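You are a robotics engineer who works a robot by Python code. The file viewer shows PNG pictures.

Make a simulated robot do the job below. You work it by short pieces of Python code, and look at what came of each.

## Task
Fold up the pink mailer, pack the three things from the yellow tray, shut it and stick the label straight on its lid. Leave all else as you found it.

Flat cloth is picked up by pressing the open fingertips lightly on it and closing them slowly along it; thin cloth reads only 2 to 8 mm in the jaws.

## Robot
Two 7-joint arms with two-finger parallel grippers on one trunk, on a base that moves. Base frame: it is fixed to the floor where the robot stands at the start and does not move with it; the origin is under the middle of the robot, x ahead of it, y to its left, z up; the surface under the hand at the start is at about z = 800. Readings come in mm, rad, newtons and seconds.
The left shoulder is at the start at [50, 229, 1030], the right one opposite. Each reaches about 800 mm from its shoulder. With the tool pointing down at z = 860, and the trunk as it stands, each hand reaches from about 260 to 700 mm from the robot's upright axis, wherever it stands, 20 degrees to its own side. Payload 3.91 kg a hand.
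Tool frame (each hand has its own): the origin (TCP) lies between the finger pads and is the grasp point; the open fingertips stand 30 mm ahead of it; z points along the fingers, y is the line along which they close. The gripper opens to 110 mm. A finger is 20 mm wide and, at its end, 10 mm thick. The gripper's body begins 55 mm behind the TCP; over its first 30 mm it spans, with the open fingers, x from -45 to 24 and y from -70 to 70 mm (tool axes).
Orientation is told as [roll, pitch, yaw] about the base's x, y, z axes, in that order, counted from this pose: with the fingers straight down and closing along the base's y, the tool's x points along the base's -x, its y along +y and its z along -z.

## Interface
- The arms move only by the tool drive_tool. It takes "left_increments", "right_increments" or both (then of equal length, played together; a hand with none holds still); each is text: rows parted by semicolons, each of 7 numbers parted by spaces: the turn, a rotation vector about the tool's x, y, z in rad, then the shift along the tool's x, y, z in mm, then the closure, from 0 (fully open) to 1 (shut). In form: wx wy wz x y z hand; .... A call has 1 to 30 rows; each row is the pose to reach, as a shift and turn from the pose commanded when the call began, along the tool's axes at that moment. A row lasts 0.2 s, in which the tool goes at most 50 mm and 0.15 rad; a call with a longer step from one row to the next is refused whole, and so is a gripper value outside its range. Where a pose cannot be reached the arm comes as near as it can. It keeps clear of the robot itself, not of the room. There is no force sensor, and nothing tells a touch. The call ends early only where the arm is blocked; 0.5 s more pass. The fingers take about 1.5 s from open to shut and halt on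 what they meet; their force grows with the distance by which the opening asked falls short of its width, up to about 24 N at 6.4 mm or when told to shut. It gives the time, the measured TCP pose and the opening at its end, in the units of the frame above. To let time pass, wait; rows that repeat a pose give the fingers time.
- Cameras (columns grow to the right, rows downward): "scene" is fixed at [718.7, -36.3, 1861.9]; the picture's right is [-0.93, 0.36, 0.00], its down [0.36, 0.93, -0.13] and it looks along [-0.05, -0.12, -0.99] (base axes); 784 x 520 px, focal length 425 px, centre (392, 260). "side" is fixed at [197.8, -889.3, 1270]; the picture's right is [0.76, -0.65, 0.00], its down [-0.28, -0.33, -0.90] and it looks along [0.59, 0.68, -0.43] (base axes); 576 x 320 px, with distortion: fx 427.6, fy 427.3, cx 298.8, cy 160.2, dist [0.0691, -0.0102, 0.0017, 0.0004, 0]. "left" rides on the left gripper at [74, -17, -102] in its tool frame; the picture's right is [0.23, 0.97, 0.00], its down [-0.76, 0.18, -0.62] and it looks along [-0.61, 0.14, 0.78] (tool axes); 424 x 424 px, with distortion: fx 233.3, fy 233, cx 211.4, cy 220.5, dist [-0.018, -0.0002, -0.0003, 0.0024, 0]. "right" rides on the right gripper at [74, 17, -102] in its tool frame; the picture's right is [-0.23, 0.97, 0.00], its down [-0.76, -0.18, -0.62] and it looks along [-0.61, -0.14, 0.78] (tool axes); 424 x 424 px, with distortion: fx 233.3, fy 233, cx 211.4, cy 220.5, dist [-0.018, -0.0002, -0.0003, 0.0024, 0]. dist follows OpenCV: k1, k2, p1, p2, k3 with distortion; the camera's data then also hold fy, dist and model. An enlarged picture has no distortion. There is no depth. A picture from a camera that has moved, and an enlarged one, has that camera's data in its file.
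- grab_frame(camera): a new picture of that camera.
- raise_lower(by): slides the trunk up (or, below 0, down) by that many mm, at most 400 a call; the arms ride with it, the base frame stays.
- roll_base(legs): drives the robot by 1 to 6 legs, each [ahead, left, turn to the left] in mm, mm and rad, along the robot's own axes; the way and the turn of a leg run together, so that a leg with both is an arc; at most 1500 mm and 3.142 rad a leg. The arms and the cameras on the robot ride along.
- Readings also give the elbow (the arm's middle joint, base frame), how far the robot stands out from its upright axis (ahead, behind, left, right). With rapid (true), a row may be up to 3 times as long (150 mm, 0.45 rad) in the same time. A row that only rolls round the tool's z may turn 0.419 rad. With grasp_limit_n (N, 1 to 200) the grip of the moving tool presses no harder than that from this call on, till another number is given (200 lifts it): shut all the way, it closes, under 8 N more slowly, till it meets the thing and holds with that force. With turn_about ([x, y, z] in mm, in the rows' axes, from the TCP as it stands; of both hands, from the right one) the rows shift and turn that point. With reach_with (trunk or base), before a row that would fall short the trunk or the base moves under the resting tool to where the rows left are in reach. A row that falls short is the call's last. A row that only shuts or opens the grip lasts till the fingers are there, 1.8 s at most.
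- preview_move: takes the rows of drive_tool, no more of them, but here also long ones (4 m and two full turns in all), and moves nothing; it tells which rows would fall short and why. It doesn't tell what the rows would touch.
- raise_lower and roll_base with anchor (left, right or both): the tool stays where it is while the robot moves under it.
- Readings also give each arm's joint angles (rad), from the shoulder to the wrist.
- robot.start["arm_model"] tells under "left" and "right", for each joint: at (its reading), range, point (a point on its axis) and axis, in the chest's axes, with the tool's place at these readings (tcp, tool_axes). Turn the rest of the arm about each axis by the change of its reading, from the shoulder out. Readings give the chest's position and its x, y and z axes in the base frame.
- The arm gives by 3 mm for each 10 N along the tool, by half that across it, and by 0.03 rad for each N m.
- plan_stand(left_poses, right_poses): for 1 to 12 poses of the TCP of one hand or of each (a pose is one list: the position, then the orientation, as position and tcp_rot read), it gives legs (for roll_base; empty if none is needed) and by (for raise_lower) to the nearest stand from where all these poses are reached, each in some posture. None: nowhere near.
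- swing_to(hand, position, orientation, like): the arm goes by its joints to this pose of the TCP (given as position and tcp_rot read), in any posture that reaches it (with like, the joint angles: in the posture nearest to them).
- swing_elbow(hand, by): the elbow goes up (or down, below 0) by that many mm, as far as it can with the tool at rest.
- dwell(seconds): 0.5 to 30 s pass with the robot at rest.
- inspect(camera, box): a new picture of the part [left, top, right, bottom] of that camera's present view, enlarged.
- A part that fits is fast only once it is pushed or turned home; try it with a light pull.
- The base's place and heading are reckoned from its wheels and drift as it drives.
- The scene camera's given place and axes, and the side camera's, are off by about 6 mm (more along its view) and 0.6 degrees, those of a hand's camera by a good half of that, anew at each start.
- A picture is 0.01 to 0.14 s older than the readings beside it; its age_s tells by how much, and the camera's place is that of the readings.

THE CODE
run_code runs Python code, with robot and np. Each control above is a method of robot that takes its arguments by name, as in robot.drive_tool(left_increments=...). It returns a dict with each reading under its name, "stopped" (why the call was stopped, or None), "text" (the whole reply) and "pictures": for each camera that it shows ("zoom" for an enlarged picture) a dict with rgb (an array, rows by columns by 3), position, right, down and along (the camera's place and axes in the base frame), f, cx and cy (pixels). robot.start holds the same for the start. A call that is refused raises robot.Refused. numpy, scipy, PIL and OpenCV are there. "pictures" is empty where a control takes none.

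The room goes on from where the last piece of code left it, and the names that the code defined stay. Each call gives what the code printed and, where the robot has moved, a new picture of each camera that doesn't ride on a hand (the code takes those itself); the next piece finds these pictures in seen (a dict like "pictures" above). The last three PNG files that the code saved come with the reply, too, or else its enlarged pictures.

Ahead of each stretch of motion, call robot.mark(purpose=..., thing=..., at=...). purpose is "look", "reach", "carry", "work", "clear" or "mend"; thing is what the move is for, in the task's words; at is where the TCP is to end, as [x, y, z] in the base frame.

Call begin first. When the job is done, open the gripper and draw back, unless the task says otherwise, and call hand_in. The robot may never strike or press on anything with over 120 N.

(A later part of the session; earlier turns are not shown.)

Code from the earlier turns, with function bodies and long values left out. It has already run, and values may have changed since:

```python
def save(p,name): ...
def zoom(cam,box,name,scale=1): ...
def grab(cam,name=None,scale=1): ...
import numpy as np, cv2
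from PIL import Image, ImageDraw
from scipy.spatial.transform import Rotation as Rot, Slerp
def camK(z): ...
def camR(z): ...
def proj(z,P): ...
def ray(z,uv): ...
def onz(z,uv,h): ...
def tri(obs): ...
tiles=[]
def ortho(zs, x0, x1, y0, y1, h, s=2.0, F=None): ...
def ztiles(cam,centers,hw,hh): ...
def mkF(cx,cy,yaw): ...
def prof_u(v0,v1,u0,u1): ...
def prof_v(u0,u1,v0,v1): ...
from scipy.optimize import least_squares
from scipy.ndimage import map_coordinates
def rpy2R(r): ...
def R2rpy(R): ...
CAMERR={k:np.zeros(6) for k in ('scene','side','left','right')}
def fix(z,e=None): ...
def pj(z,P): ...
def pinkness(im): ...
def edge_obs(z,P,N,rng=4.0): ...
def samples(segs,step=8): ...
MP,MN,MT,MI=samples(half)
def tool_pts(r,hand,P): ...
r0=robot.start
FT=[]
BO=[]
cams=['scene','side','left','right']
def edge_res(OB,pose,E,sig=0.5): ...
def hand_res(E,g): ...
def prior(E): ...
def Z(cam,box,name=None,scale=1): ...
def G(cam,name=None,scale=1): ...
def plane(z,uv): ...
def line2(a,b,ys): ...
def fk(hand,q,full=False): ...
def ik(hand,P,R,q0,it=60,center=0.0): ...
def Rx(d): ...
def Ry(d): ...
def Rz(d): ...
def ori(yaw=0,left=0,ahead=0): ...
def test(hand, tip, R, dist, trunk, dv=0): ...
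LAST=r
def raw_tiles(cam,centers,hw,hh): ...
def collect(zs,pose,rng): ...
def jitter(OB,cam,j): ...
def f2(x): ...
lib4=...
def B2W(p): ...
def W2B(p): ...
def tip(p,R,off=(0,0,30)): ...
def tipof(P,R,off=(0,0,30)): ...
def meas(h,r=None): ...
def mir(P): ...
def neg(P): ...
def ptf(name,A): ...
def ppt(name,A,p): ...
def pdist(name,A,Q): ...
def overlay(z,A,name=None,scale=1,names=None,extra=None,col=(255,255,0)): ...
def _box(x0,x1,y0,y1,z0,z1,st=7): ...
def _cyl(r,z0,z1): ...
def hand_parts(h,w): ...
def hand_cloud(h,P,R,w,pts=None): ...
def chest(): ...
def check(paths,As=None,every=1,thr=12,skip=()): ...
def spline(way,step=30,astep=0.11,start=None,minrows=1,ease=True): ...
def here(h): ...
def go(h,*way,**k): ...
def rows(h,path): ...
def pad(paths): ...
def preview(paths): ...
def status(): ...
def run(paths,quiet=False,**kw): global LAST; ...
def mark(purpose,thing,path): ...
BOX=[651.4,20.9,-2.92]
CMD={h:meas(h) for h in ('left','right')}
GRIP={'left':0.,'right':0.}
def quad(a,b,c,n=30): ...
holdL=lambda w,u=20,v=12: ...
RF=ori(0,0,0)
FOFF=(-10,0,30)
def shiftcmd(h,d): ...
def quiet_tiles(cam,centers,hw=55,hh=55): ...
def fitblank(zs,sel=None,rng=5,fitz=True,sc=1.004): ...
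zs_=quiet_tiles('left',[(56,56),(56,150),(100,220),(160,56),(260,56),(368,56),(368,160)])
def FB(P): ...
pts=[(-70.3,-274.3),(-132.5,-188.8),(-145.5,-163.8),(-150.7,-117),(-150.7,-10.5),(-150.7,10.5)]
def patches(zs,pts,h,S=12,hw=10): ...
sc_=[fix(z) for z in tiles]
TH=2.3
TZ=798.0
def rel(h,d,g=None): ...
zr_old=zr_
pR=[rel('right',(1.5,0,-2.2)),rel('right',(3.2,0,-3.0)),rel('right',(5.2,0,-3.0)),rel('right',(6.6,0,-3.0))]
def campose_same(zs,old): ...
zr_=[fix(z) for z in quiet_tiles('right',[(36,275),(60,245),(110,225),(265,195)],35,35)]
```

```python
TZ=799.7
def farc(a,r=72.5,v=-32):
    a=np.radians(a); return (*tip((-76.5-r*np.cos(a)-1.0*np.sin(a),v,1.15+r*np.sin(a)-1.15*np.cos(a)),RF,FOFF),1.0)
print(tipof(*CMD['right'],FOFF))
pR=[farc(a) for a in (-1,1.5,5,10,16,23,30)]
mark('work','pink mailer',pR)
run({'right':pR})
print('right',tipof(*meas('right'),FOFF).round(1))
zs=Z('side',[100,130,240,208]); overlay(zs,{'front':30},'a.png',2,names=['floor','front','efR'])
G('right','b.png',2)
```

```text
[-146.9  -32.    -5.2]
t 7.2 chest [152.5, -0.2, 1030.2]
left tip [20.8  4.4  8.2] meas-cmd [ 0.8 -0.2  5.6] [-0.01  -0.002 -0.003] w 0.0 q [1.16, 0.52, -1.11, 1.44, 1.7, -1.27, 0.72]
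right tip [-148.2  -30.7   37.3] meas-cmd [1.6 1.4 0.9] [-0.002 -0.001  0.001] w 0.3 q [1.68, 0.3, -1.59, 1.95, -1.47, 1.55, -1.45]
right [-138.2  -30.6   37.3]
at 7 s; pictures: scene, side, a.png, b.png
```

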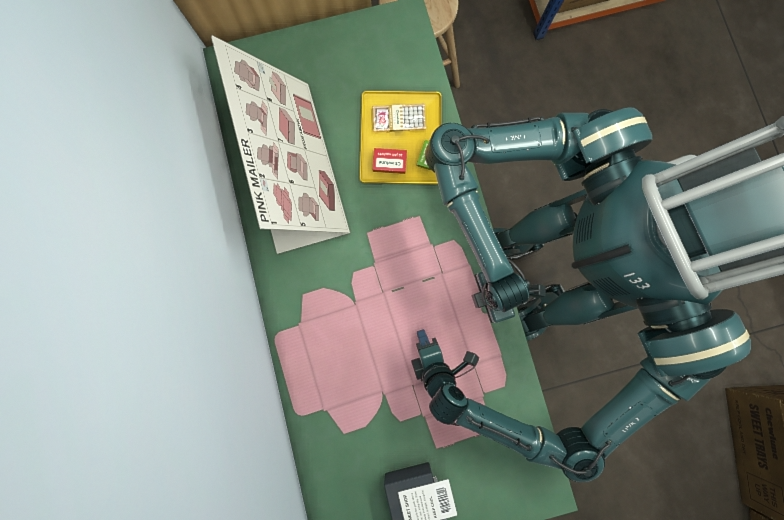

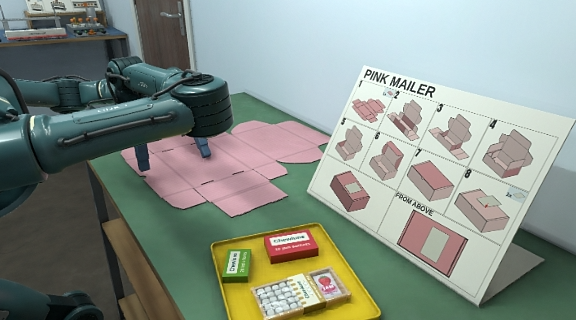

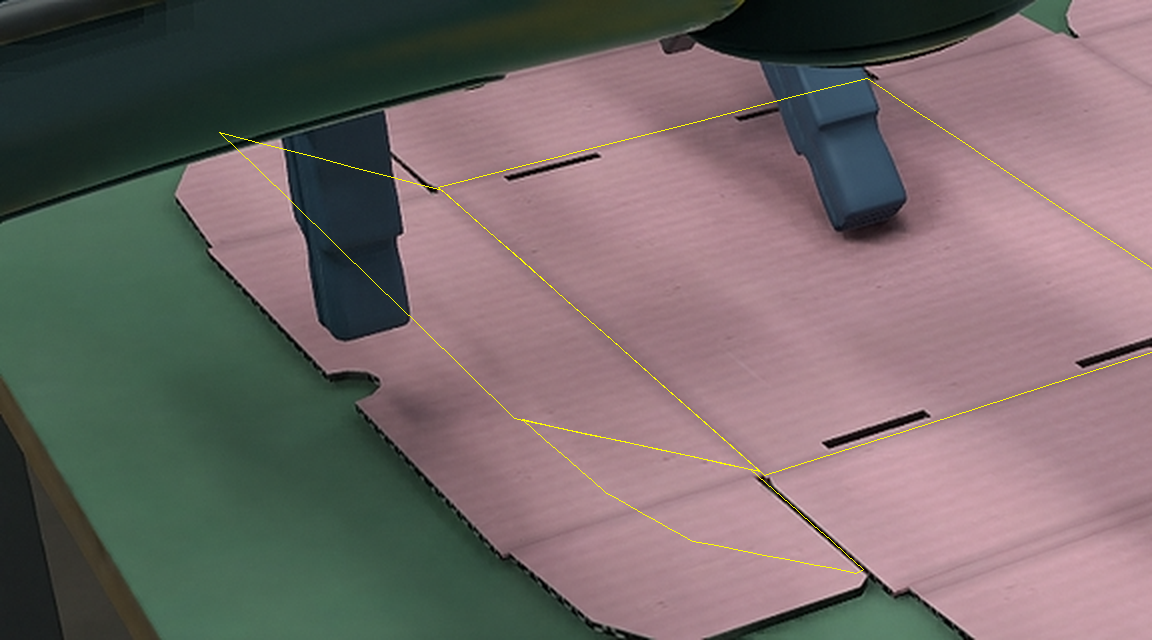

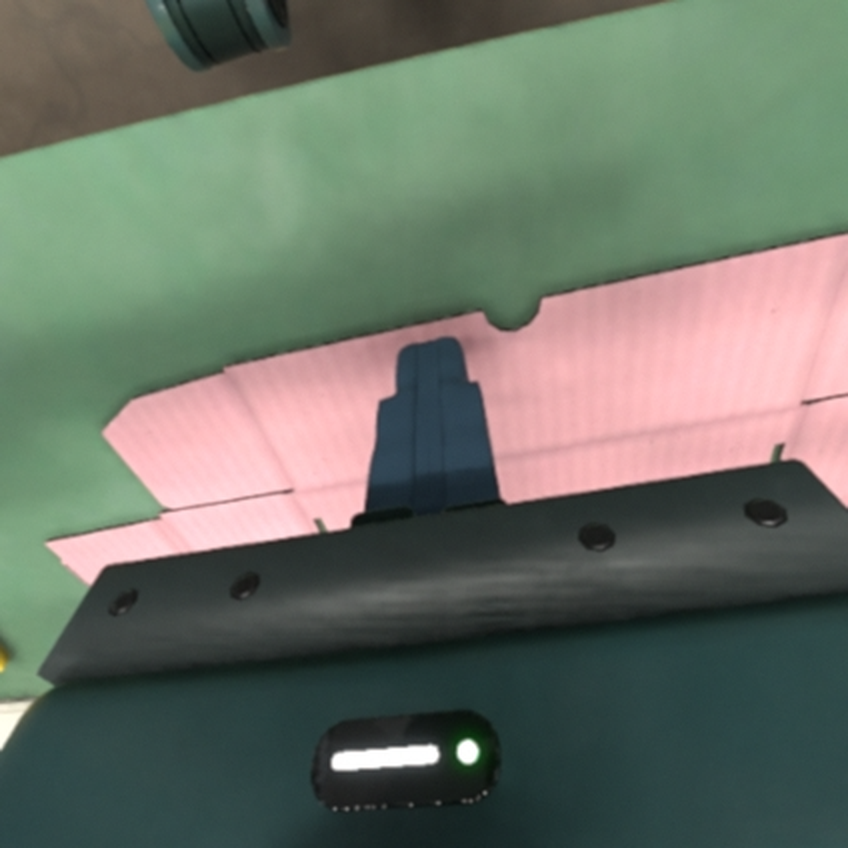

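```python
def toolcam(z,hand,P=None,R=None):
    """the same picture with the camera placed by the tool pose P,R (default: tool frame)"""
    o=dict(z); pos,Rc=HC[hand]
    P=np.zeros(3) if P is None else P; R=np.eye(3) if R is None else R
    o['position']=P+R@pos; o['right'],o['down'],o['along']=Rc@R.T; return o
HC={}
for h in ('left','right'):
    r_=robot.grab_frame(camera=h); z=r_['pictures'][h]; z['cam']=h; z=fix(z); P,R=meas(h)
    HC[h]=((z['position']-P)@R,camR(z)@R); print(h,HC[h][0])
def edge_x(z,h):
    zt=toolcam(z,'right'); out=[]
    for y in (19,20,21):
        xs=np.linspace(0,-25,501); uv=pj(zt,np.c_[xs,np.full(501,y),np.full(501,h)])
        g=map_coordinates(z['rgb'][...,0].astype(float),[uv[:,1]-.5,uv[:,0]-.5],order=1); k=np.argmax(g>(g[-1]+g.min())/2+10); out.append(xs[k])
    return np.round(out,2)
print('first touch',edge_x(zr_old[3],27.7),'pressed',edge_x(zr_[3],27.7))
# did the blank move?
def scene_tiles(): return quiet_tiles('scene',[(335,325),(335,400),(420,250),(390,430),(460,430),(470,290)],72,48)
fitblank(tiles,fitz=False); fitblank(scene_tiles(),fitz=False)
# true tool place against the command
P,R=CMD['right']; zs_=quiet_tiles('right',[(56,230),(120,200),(300,150),(368,130)])
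def atcmd(zs,h):
    out=[]
    for z in zs:
        o=toolcam(z,h,*CMD[h]); o['cam']='none'; out.append(o)
    return out
CAMERR['none']=np.zeros(6)
fitblank(atcmd(zs_,'right'),fitz=False); fitblank(zs_,fitz=False)
```

```text
left [  71.894  -17.22  -103.94 ]
right [  76.31    12.712 -101.03 ]
first touch [-11.2  -14.95 -16.45] pressed [-10.  -13.2 -14.2]
n [28, 33, 30, 23, 39, 39, 33, 32] pose [650.8  21. ] -2.83 top 802.0 sd [0.048 0.067 0.    0.011] rms 0.53
n [30, 39, 41, 33, 26, 12] pose [652.3  21.2] -2.73 top 802.0 sd [0.056 0.077 0.    0.01 ] rms 0.52
n [8, 12, 6, 8] pose [650.3  21.2] -3.04 top 802.0 sd [0.102 0.24  0.001 0.01 ] rms 0.54
n [16, 11, 6, 8] pose [652.2  20.9] -3.11 top 802.0 sd [0.116 0.239 0.001 0.01 ] rms 0.84
at 7 s; pictures: 149_zoom.png, 150_zoom.png, 151_zoom.png
```

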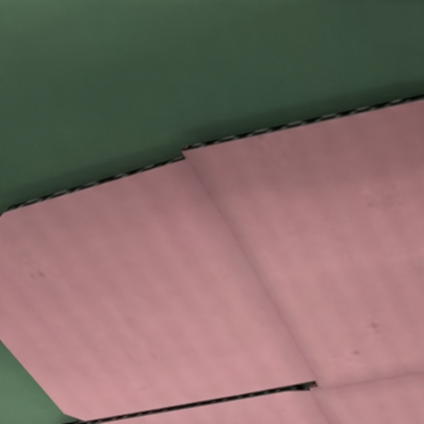

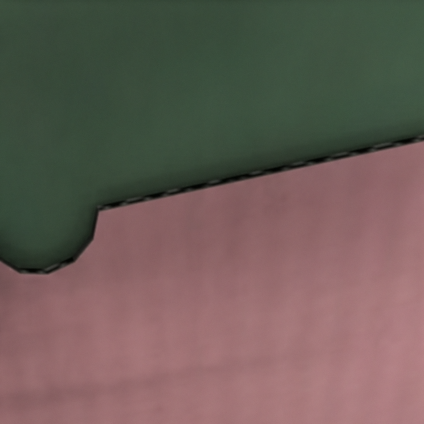

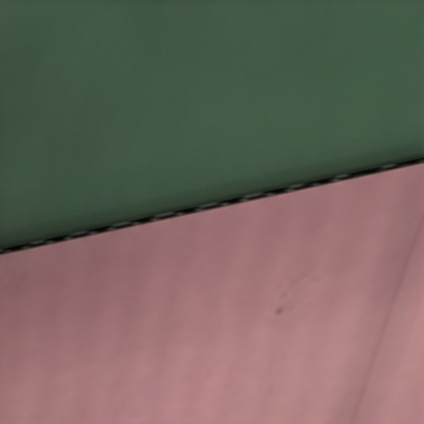

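```python
BOX=[652.7,21.1,-2.87]; shiftcmd('right',(1.5,0.6,0.7))
RP=ori(-90,0,-1.8); WO=100.; GO=1-WO/110; POFF=(0,-WO/2,30)
pR=go('right',(*tip((-153,-42,22),ori(-60,0,-1.2),(0,-33,30)),0.4),(*tip((-154.5,-45,8),RP,POFF),GO),(*tip((-154,-45,3),RP,POFF),GO),astep=0.13)
print(len(pR)); check({'right':pR})
arc=[(*tip((-76-74*np.cos(a),-45,1.3+74*np.sin(a)),RP,POFF),GO) for a in np.radians(np.linspace(0,115,12))]
check({'right':pR+arc},[{}]*len(pR)+[{'front':a} for a in np.linspace(0,115,12)],thr=20); preview({'right':pR+arc})
```

```text
14
reach {'right': (np.float64(0.51), 'j6', 0)}
close: {'left fing table': (-4.0, 13), 'left fing floor': (-1.0, 13), 'right fing table': (2.7, 13), 'right fing floor': (3.8, 13), 'right fing front': (2.6, 13)}
reach {'right': (np.float64(0.51), 'j6', 0)}
close: {'left fing table': (-4.0, 25), 'left fing floor': (-1.0, 25), 'right fing table': (1.0, 14), 'right fing floor': (2.1, 14), 'right fing front': (-1.1, 24), 'Lcam Rcam': (16.8, 14)}
every row is in reach
at 7 s; pictures: scene, side
```

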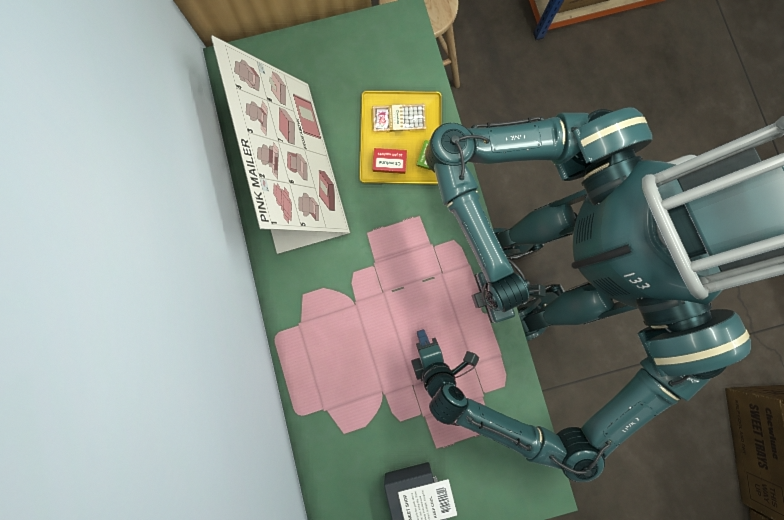

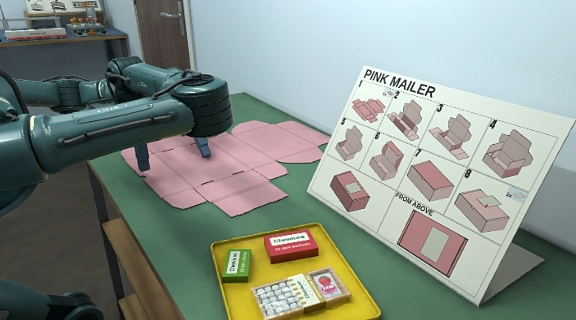

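```python
VV=-55
pR=go('right',(*tip((-153,-48,24),ori(-60,0,-1.2),(0,-33,30)),0.4),(*tip((-154.5,VV,8),RP,POFF),GO),astep=0.13)+[(*tip((-153.8,VV,2),RP,POFF),GO),(*tip((-153.5,VV,-0.6),RP,POFF),GO)]
mark('mend','pink mailer',pR); run({'right':pR})
def near_tip(h,sg): 
    P,R=meas(h); return tipof(P,R,(0,sg*LAST[h+'_gripper_width']/2,30)).round(1)
print(near_tip('right',-1),near_tip('right',1))
z=Z('right',[100,150,180,230],'a.png',2); z=Z('right',[270,115,350,195],'b.png',2)
zs=Z('side',[120,150,216,203],'c.png',2)
```

```text
t 10.6 chest [152.0, -0.2, 1027.8]
left tip [19.5  4.1  8.3] meas-cmd [ 0.8 -0.2  5.7] [-0.01  -0.002 -0.003] w 0.0 q [1.16, 0.52, -1.11, 1.45, 1.7, -1.27, 0.72]
right tip [-105.   -55.1    3.2] meas-cmd [-1.4 -0.1  2.2] [-0.001  0.002  0.003] w 100.2 q [1.66, 0.37, -1.69, 1.88, -1.55, 1.47, -0.02]
[-155.1  -55.2    1.8] [-54.9 -55.    4.7]
at 11 s; pictures: scene, side, a.png, b.png, c.png
```

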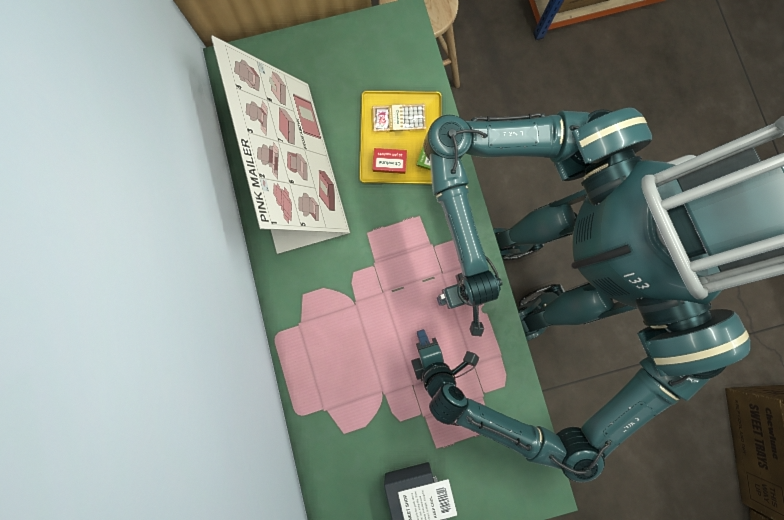

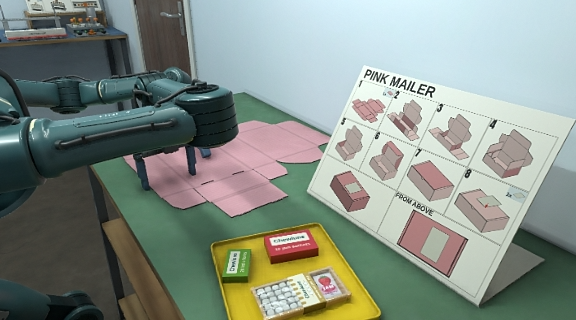

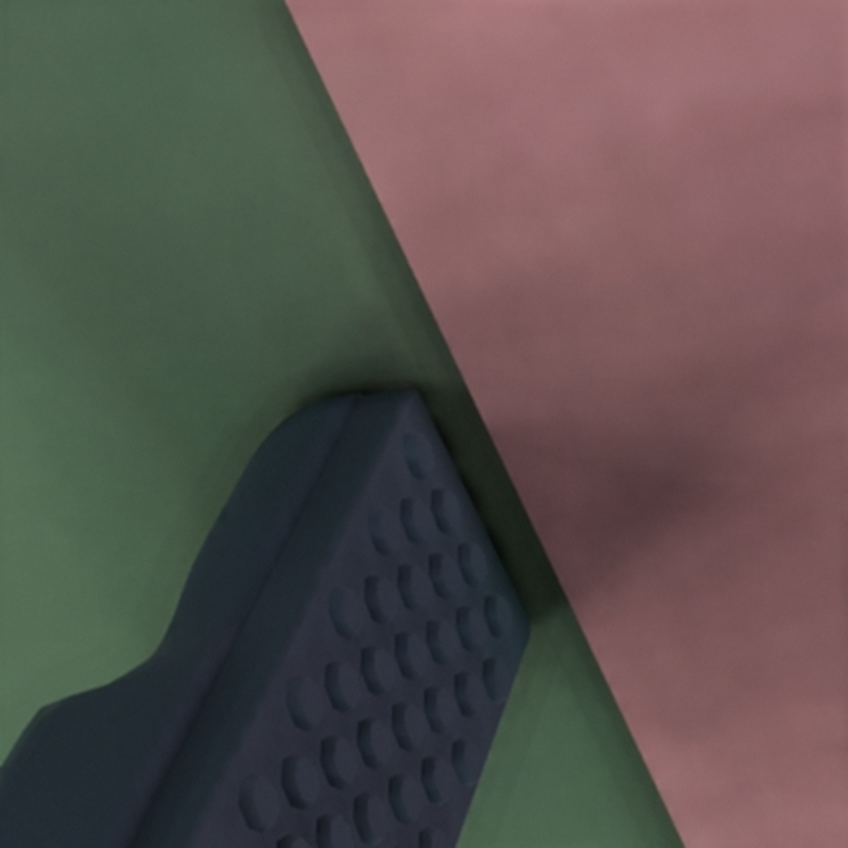

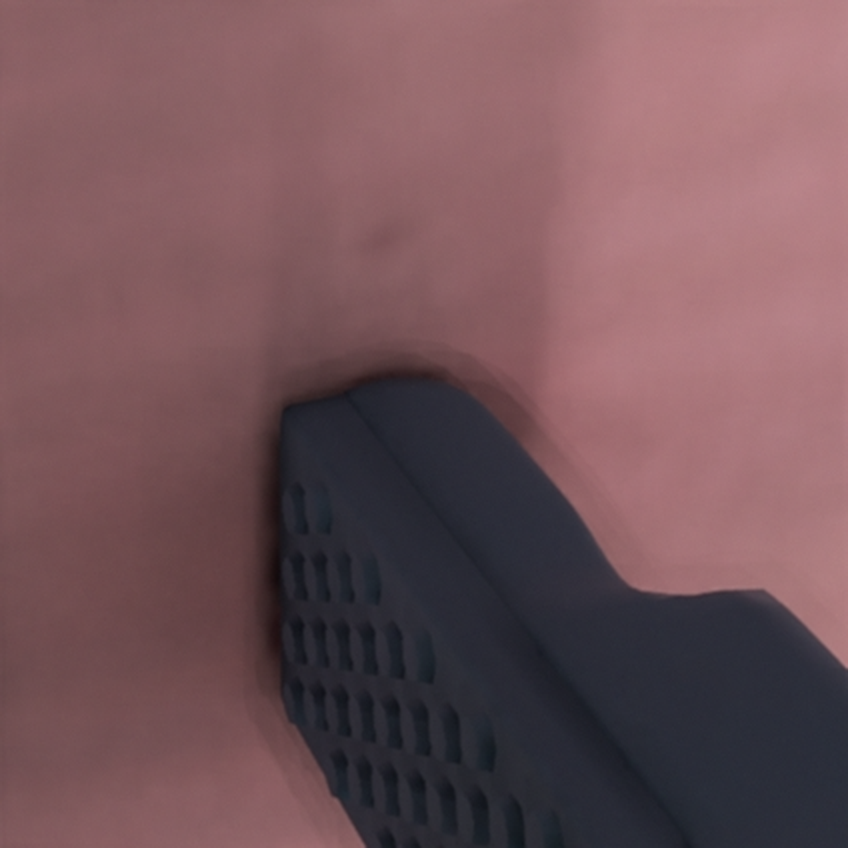

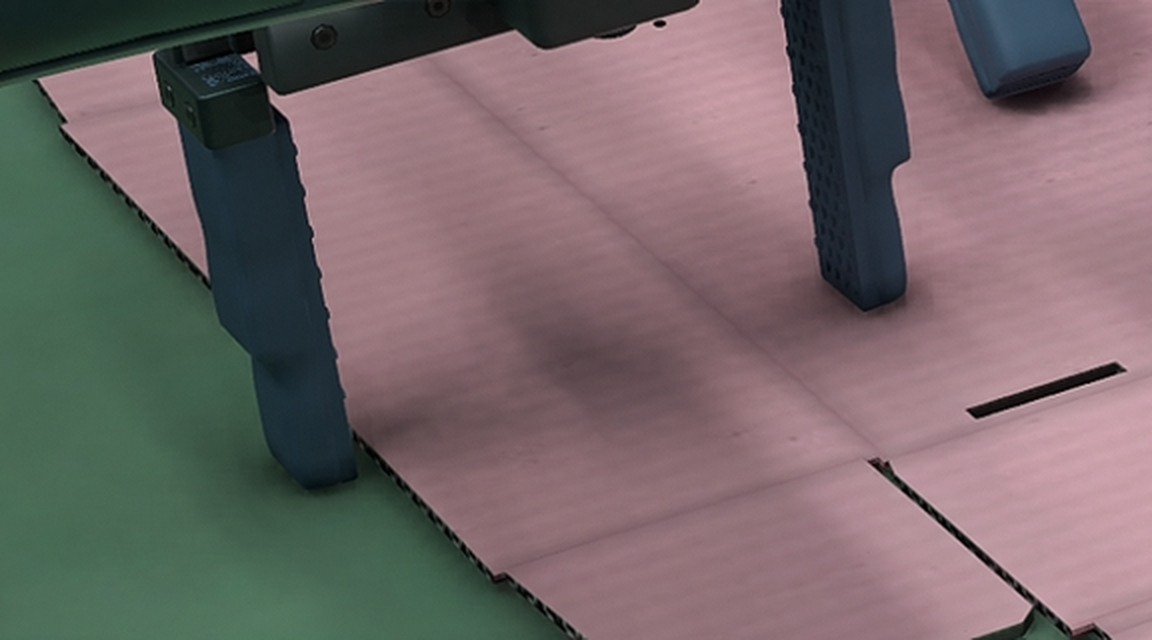

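```python
zs=Z('side',[120,150,216,203]); 
zs_all=quiet_tiles('side',[(170,190),(240,150),(240,190),(295,140),(200,200)],54,30)
TZ_save=TZ; TZ=800.43-TH
ps=fitblank(zs_all,fitz=False)
hr=quiet_tiles('right',[(90,56),(140,130),(180,220),(260,220),(368,56),(368,200),(56,200)])
w=LAST['right_gripper_width']
P,R=meas('right')
def at(zs,h,P,R):
    out=[]
    for z in zs:
        o=toolcam(z,h,P,R); o['cam']='none'; out.append(o)
    return out
OBh=collect(at(hr,'right',P,R),np.r_[ps,1.004],6); print([len(o) for z,o in OBh])
TZ=TZ_save
corn=[((-10,-w/2,30),(356,478)),((10,w/2,30),(821,272)),((-10,w/2,30),(866,311))]
def fr(x):
    P2=P+x[:3]; R2=Rot.from_rotvec(x[3:]).as_matrix()@R
    OB=[(zz,o[1]) for zz,o in zip(at(hr,'right',P2,R2),OBh)]
    r=[edge_res(OB,np.r_[ps,1.004],CAMERR),x[3:]/0.002]
    for p,uv in corn: r.append((pj(zs,P2+R2@np.array(p))[0]-np.array(uv)/2)/1.0)
    return np.concatenate(r)
s=least_squares(fr,np.zeros(6),loss='soft_l1',x_scale='jac'); print(s.x,np.sqrt(np.diag(np.linalg.inv(s.jac.T@s.jac))),s.fun[-6:])
P2=P+s.x[:3]; R2=Rot.from_rotvec(s.x[3:]).as_matrix()@R
print('near tip above table',(P2+R2@[0,-w/2,30])[2]-(800.43-TH),'far',(P2+R2@[0,w/2,30])[2]-(800.43-TH))
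G('right','a.png',2)
im=Image.fromarray(zs['rgb']).resize((1152,640),Image.LANCZOS); d=ImageDraw.Draw(im)
for sg in (1,-1):
    uv=pj(zs,P2+np.array([[10,sg*w/2,30],[-10,sg*w/2,30],[-10,sg*(w/2+9),30],[-10,sg*(w/2+9),3]])@R2.T)*2; d.line([tuple(p) for p in uv],fill=(255,255,0))
im.save('b.png')
```

```text
n [29, 23, 33, 47, 26] pose [652.6  21.6] -2.8 top 800.4 sd [0.124 0.157 0.001 0.01 ] rms 0.41
[4, 4, 7, 0, 0, 0, 0]
[-0.091 -0.635 -2.213 -0.    -0.001 -0.   ] [0.186 0.67  0.343 0.002 0.002 0.002] [ 4.747 -0.81  -0.297  1.075 -0.702 -0.03 ]
near tip above table 1.0912713902264386 far 4.049036645818205
at 11 s; pictures: a.png, b.png
```

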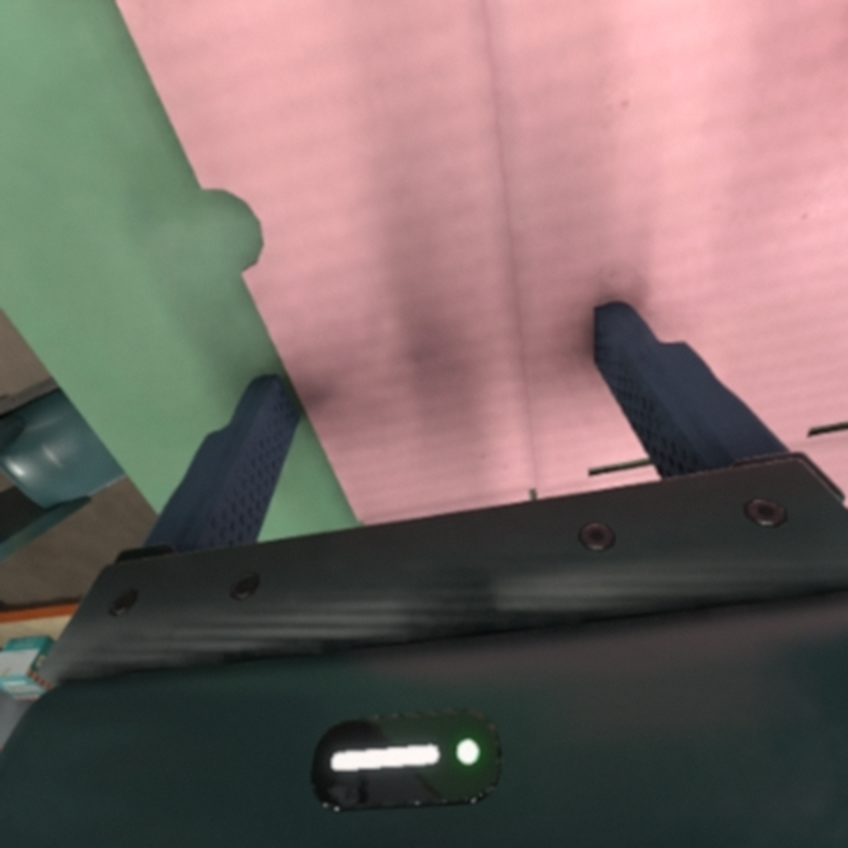

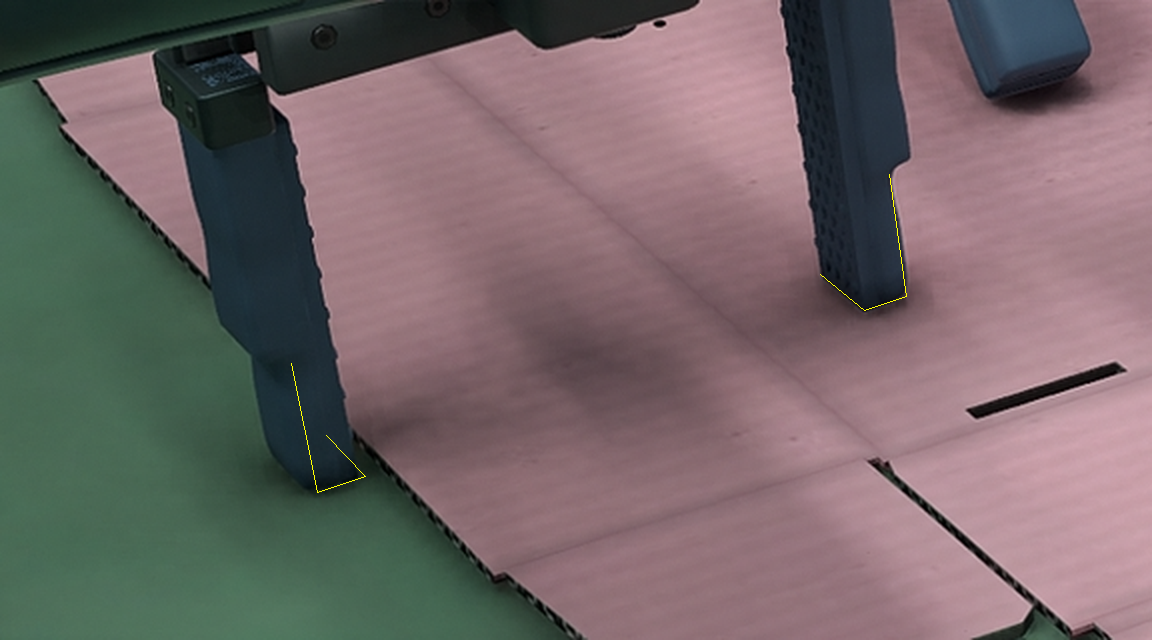

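```python
def hand_res(E,g):
    res=[]
    for z,hand,x,sg,uv in FT:
        p=tool_pts(r0,hand,[[x*g[4]/10,sg*(55+g[5]),30+g[6]]]); res+=list((pj(fix(z,E[hand]),p)[0]-uv)/3)
    for z,hand,k,uv in BO:
        y=[-g[0],-g[1],g[1],g[0]][k]; p=tool_pts(r0,hand,[[g[2],y,g[3]]]); res+=list((pj(fix(z,E[hand]),p)[0]-uv)/4)
    res+=[(g[4]-10)/.4,(g[5]-1.1)/.3,g[6]/1.0,(g[2]-24)/2]
    return np.array(res)
def f3(x): return np.r_[f2(x),(x[27]-802.2)/0.7]
XC2=np.r_[np.concatenate([CAMERR[c] for c in cams]),650.756,21.158,-0.0495,800.4,1.004,45,24.7,23.4,-63,9.6,.1,.1,651.7,20.8,-0.052,np.zeros(24)]
s=least_squares(f3,XC2,loss='soft_l1',x_scale='jac'); x=s.x
for i,c in enumerate(cams): print(c,x[6*i:6*i+3],np.degrees(x[6*i+3:6*i+6]))
print('pose',x[24:29],np.degrees(x[26])); print('pose2',x[36:39],np.degrees(x[38])); print('grip',x[29:36]); print(x[39:].reshape(4,6)); print(s.cost,len(s.fun))
XC3=x.copy()
```

```text
scene [-1.095 -1.072 -2.608] [ 0.234 -0.227 -0.305]
side [-4.287 -2.202 -0.642] [ 0.27   0.219 -0.218]
left [-0.581  2.8   -1.947] [0.013 0.003 0.154]
right [-4.792  0.585 -3.293] [-0.196  0.134 -0.067]
pose [649.337  21.116  -0.05  802.202   1.004] -2.8376288382920407
pose2 [650.42   20.81   -0.052] -2.9867819044352744
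grip [ 45.856  25.134  23.685 -63.866   9.772   1.021   0.728]
[[ 0.276 -0.436  0.424 -0.001 -0.001 -0.   ]
 [-0.214  0.378  0.454 -0.    -0.001  0.002]
 [-0.138  0.266 -0.978  0.     0.001 -0.   ]
 [ 0.113 -0.258 -0.26  -0.     0.001 -0.   ]]
53.07486865264568 650
at 11 s; pictures: none, as the robot has not moved
```

```python
for i,c in enumerate(cams): CAMERR[c]=XC3[6*i:6*i+6].copy()
TZ=799.9; BOX=[651.2,21.1,-2.85]
for h in ('left','right'):
    z=G(h); P,R=meas(h); HC[h]=((z['position']-P)@R,camR(z)@R)
zs=Z('side',[120,150,216,203]); ps=fitblank(zs_all,fitz=False)
P,R=meas('right'); OBh=collect(at(hr,'right',P,R),np.r_[ps,1.004],6)
corn=[((-10,-w/2-1,30.5),(356,478)),((10,w/2+1,30.5),(821,272)),((-10,w/2+1,30.5),(866,311))]
s=least_squares(fr,np.zeros(6),loss='soft_l1',x_scale='jac'); print(s.x,s.fun[-6:])
P2=P+s.x[:3]; R2=Rot.from_rotvec(s.x[3:]).as_matrix()@R
print('near',tipof(P2,R2,(0,-w/2,30)),'far',tipof(P2,R2,(0,w/2,30)),'cmd',tipof(*CMD['right'],(0,-w/2,30)))
```

```text
n [30, 23, 33, 47, 26] pose [651.1  21.6] -2.8 top 802.2 sd [0.132 0.159 0.001 0.01 ] rms 0.45
[-1.5    1.015 -0.648  0.     0.    -0.   ] [ 0.206  0.087  0.108  0.508 -0.3   -0.63 ]
near [-155.158  -54.165    0.917] far [-55.    -53.925   3.812] cmd [-152.121  -54.872   -0.803]
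at 11 s; pictures: 175_zoom.png
```

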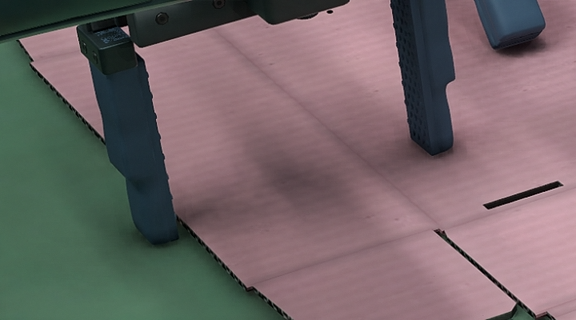

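```python
shiftcmd('right',(-1.6,0.2,0.3))
pR=[rel('right',(0,0,0),1.0)]
mark('work','pink mailer',pR); run({'right':pR},grasp_limit_n=4)
print(near_tip('right',-1),near_tip('right',1))
z=Z('right',[100,150,180,230],'a.png',2)
zs=Z('side',[120,150,216,203],'c.png',2)
```

```text
t 15.8 chest [151.9, 0.0, 1027.7]
left tip [21.2  4.2  8.1] meas-cmd [ 0.9 -0.2  5.7] [-0.01  -0.004 -0.003] w 0.0 q [1.16, 0.52, -1.11, 1.45, 1.7, -1.27, 0.72]
right tip [-104.9  -54.1    1.3] meas-cmd [-1.2  0.6  0.2] [0.    0.002 0.003] w 90.2 q [1.66, 0.38, -1.69, 1.88, -1.55, 1.46, -0.02]
[-150.   -54.2    0. ] [-59.8 -54.    2.6]
at 16 s; pictures: scene, side, a.png, c.png
```

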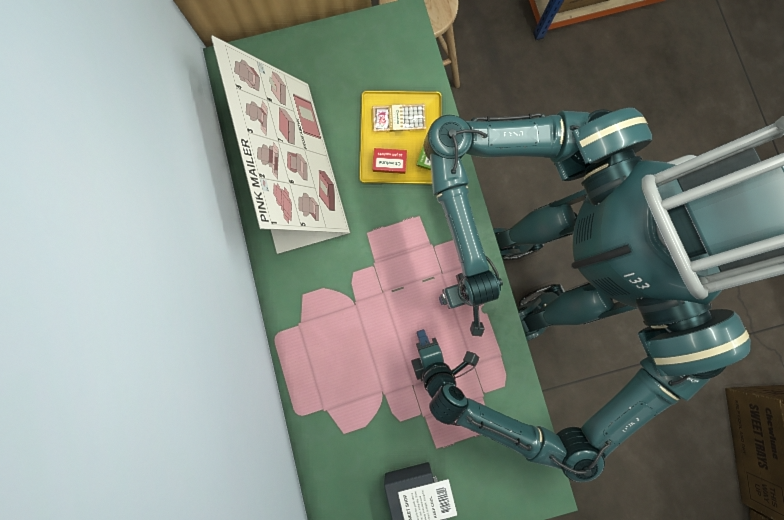

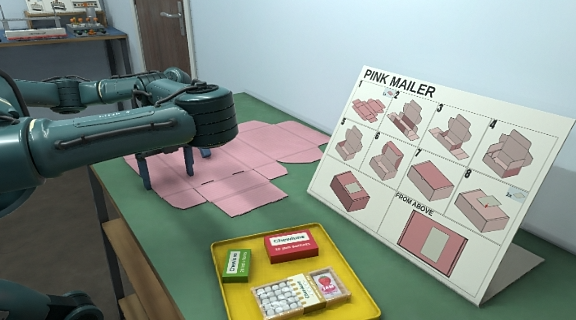

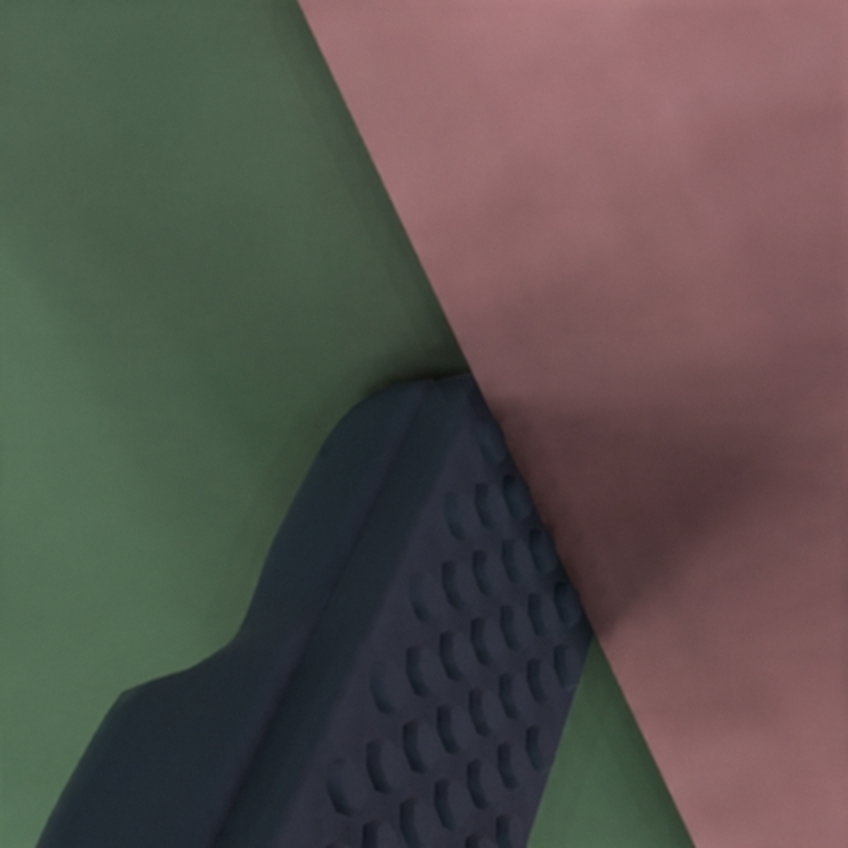

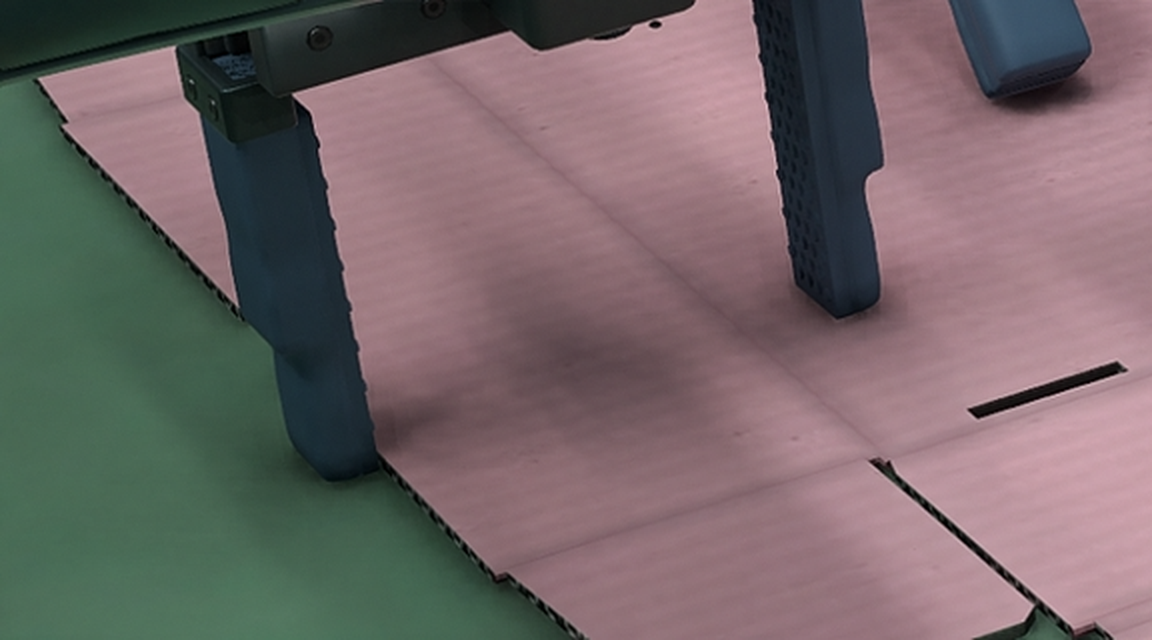

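```python
C0=(CMD['right'][0].copy(),CMD['right'][1].copy())
def parc(a,r=75.):
    a=np.radians(a); d=np.array([r*(1-np.cos(a))-1.0*np.sin(a),0,r*np.sin(a)+0.5])
    return (C0[0]+Rz(BOX[2])@d,C0[1],1.0)
pR=[parc(a) for a in (4,12)]
mark('work','pink mailer',pR); run({'right':pR})
print(near_tip('right',-1),near_tip('right',1))
z=Z('right',[100,150,180,230],'a.png',2)
zs=Z('side',[120,150,216,203],'c.png',2)
```

```text
t 17.8 chest [152.3, -0.1, 1027.7]
left tip [19.7  5.3  7.8] meas-cmd [-0.5  1.   5.4] [-0.008 -0.004 -0.002] w 0.0 q [1.16, 0.52, -1.11, 1.45, 1.7, -1.27, 0.72]
right tip [-100.9  -54.2   17.3] meas-cmd [1.3 0.5 0.2] [0.    0.001 0.003] w 74.2 q [1.68, 0.38, -1.66, 1.88, -1.52, 1.49, -0.03]
[-138.   -54.3   16.2] [-63.8 -54.1  18.4]
at 18 s; pictures: scene, side, a.png, c.png
```

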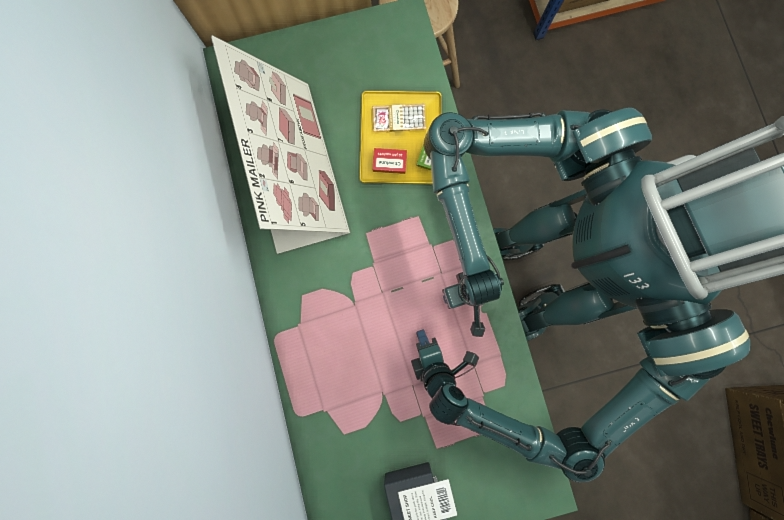

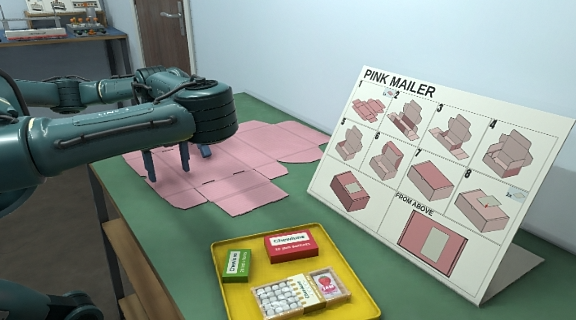

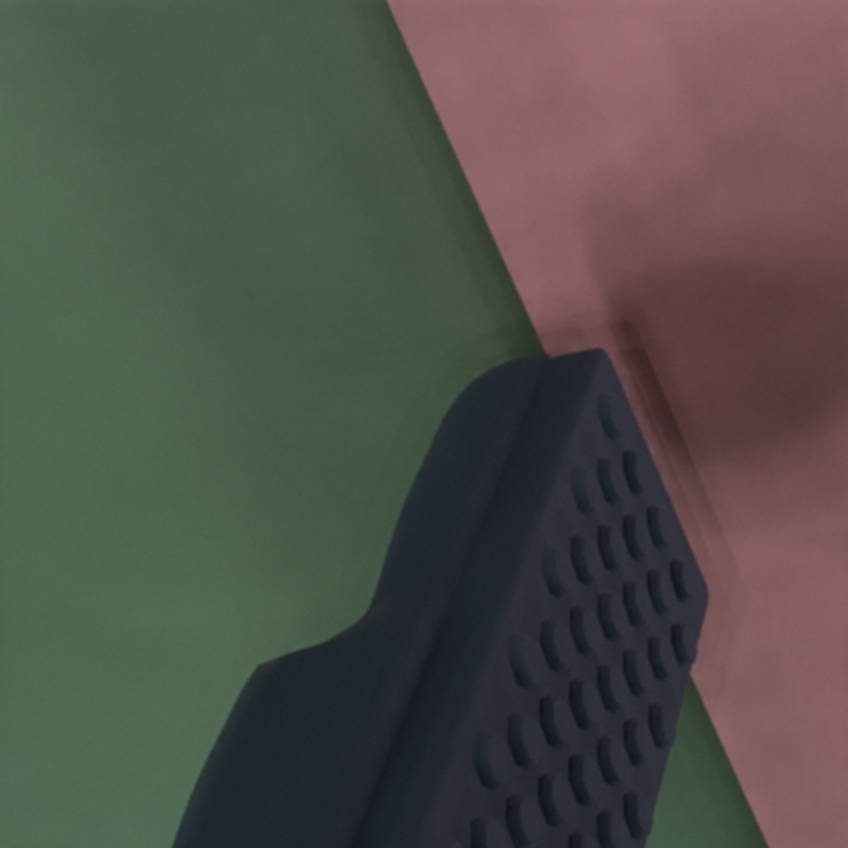

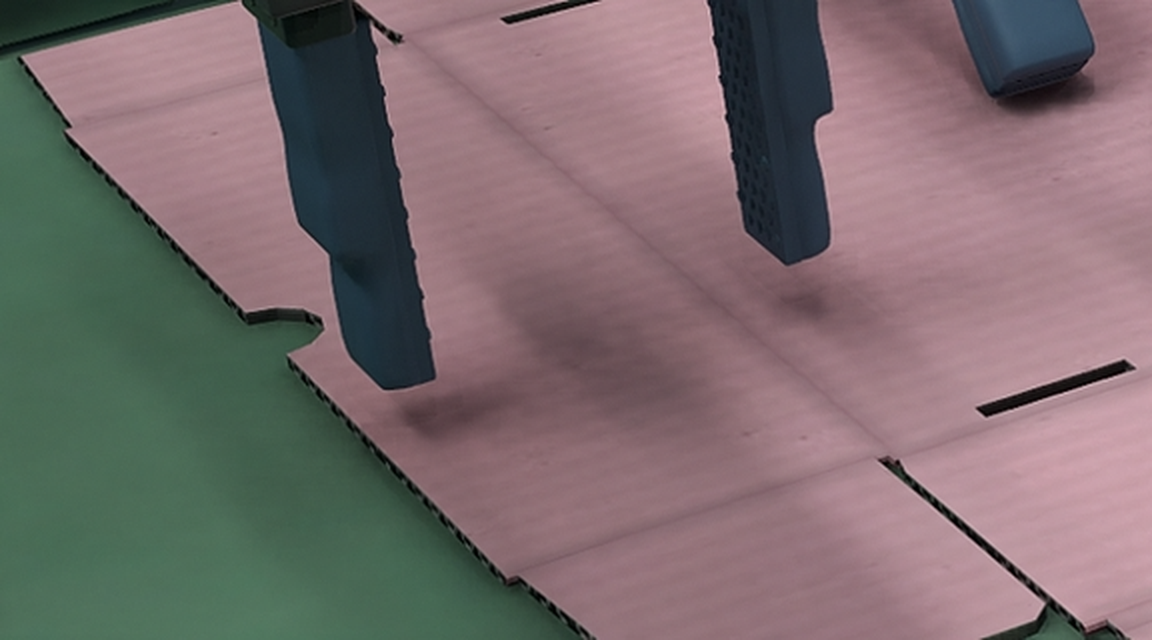

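```python
x=fitblank(scene_tiles(),fitz=False,rng=6); BOX=[x[0]+0.5,x[1],np.degrees(x[2])]
zc=G('scene'); print('edge',onz(zc,[(425,0),(577,511)],TZ))
GRIP['right']=1-74.2/110
def fork_front(th,phi,v=-35,w=40,d=15,yaw=0):
    R=Rz(yaw)@ori(-90,0,-phi); de=90-phi-th; t=np.radians(th); a=np.array([-np.cos(t),0,np.sin(t)]); n=np.array([-np.sin(t),0,-np.cos(t)])
    H=np.array([-76.3,v,TH/2])+n*TH/2
    if de>=0: return (*tip(H+75*a,R,(0,-w/2,30-d)),1-w/110)
    return (*tip(H+(75-d)*a,R,(0,-w/2,30)),1-w/110)
def fork_wing(th,phi,lean,w=30,d=14,u=245):
    R=Ry(-lean)@ori(0,-phi,0); p=ppt('wingR',{'back':th},(u,-174.3,-TH/2))
    return (*tip(p,R,(0,-w/2,30-d)),1-w/110)
B0=list(BOX)
for dist in (500,470,445):
    BOX=[152+dist,B0[1],B0[2]]; print('=====',dist)
    for phi in (40,28):
        p=go('right',fork_front(0,phi),fork_front(30,phi*.8),fork_front(60,phi*.4),fork_front(110,0)); print('front',phi,end=' '); preview({'right':p})
    for lean in (0,20):
        way=[fork_wing(10,45,lean)]+[fork_wing(t,45,lean+(t-10)*(85-lean)/105) for t in (35,60,90,115)]
        p=go('right',*way); print('wing',lean,end=' '); preview({'right':p})
BOX=B0
```

```text
n [30, 39, 34, 33, 25, 8] pose [652.1  21.1] -2.4 top 802.2 sd [0.057 0.073 0.    0.01 ] rms 0.44
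edge [[ 334.176 -811.149  799.9  ]
 [ 477.445  538.461  799.9  ]]
===== 500
front 40 every row is in reach
front 28 every row is in reach
wing 0 right hand would fall short: row 12, 13, 14, 15, 16, 17, 18, 19, 20 (row 12: the arm is stretched; short by 16.0 mm and 0.122 rad; another posture of the arm reaches the last pose; with reach_with the robot looks for a place from which the rows are in reach)
wing 20 right hand would fall short: row 16, 17, 18, 19, 20, 21, 22 (row 16: joint 7 at its end (1 is at the shoulder); short by 5.0 mm and 0.105 rad; another posture of the arm reaches the last pose; with reach_with the robot looks for a place from which the rows are in reach)
===== 470
front 40 every row is in reach
front 28 every row is in reach
wing 0 right hand would fall short: row 13, 14, 15, 16, 17, 18 (row 13: the arm is stretched; short by 3.0 mm and 0.035 rad; another posture of the arm reaches the last pose; with reach_with the robot looks for a place from which the rows are in reach)
wing 20 right hand would fall short: row 17, 18, 19, 20 (row 17: joint 7 at its end (1 is at the shoulder); short by 1.0 mm and 0.07 rad; another posture of the arm reaches the last pose; with reach_with the robot looks for a place from which the rows are in reach)
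===== 445
front 40 every row is in reach
front 28 every row is in reach
wing 0 right hand would fall short: row 16 (row 16: joint 7 at its end (1 is at the shoulder); short by 5.0 mm and 0.192 rad; another posture of the arm reaches the last pose; with reach_with the robot looks for a place from which the rows are in reach)
wing 20 right hand would fall short: row 18, 19 (row 18: joint 7 at its end (1 is at the shoulder); short by 2.0 mm and 0.07 rad; another posture of the arm reaches the last pose; with reach_with the robot looks for a place from which the rows are in reach)
at 22 s; pictures: scene, side, 187_zoom.png, 188_zoom.png, 189_zoom.png
```

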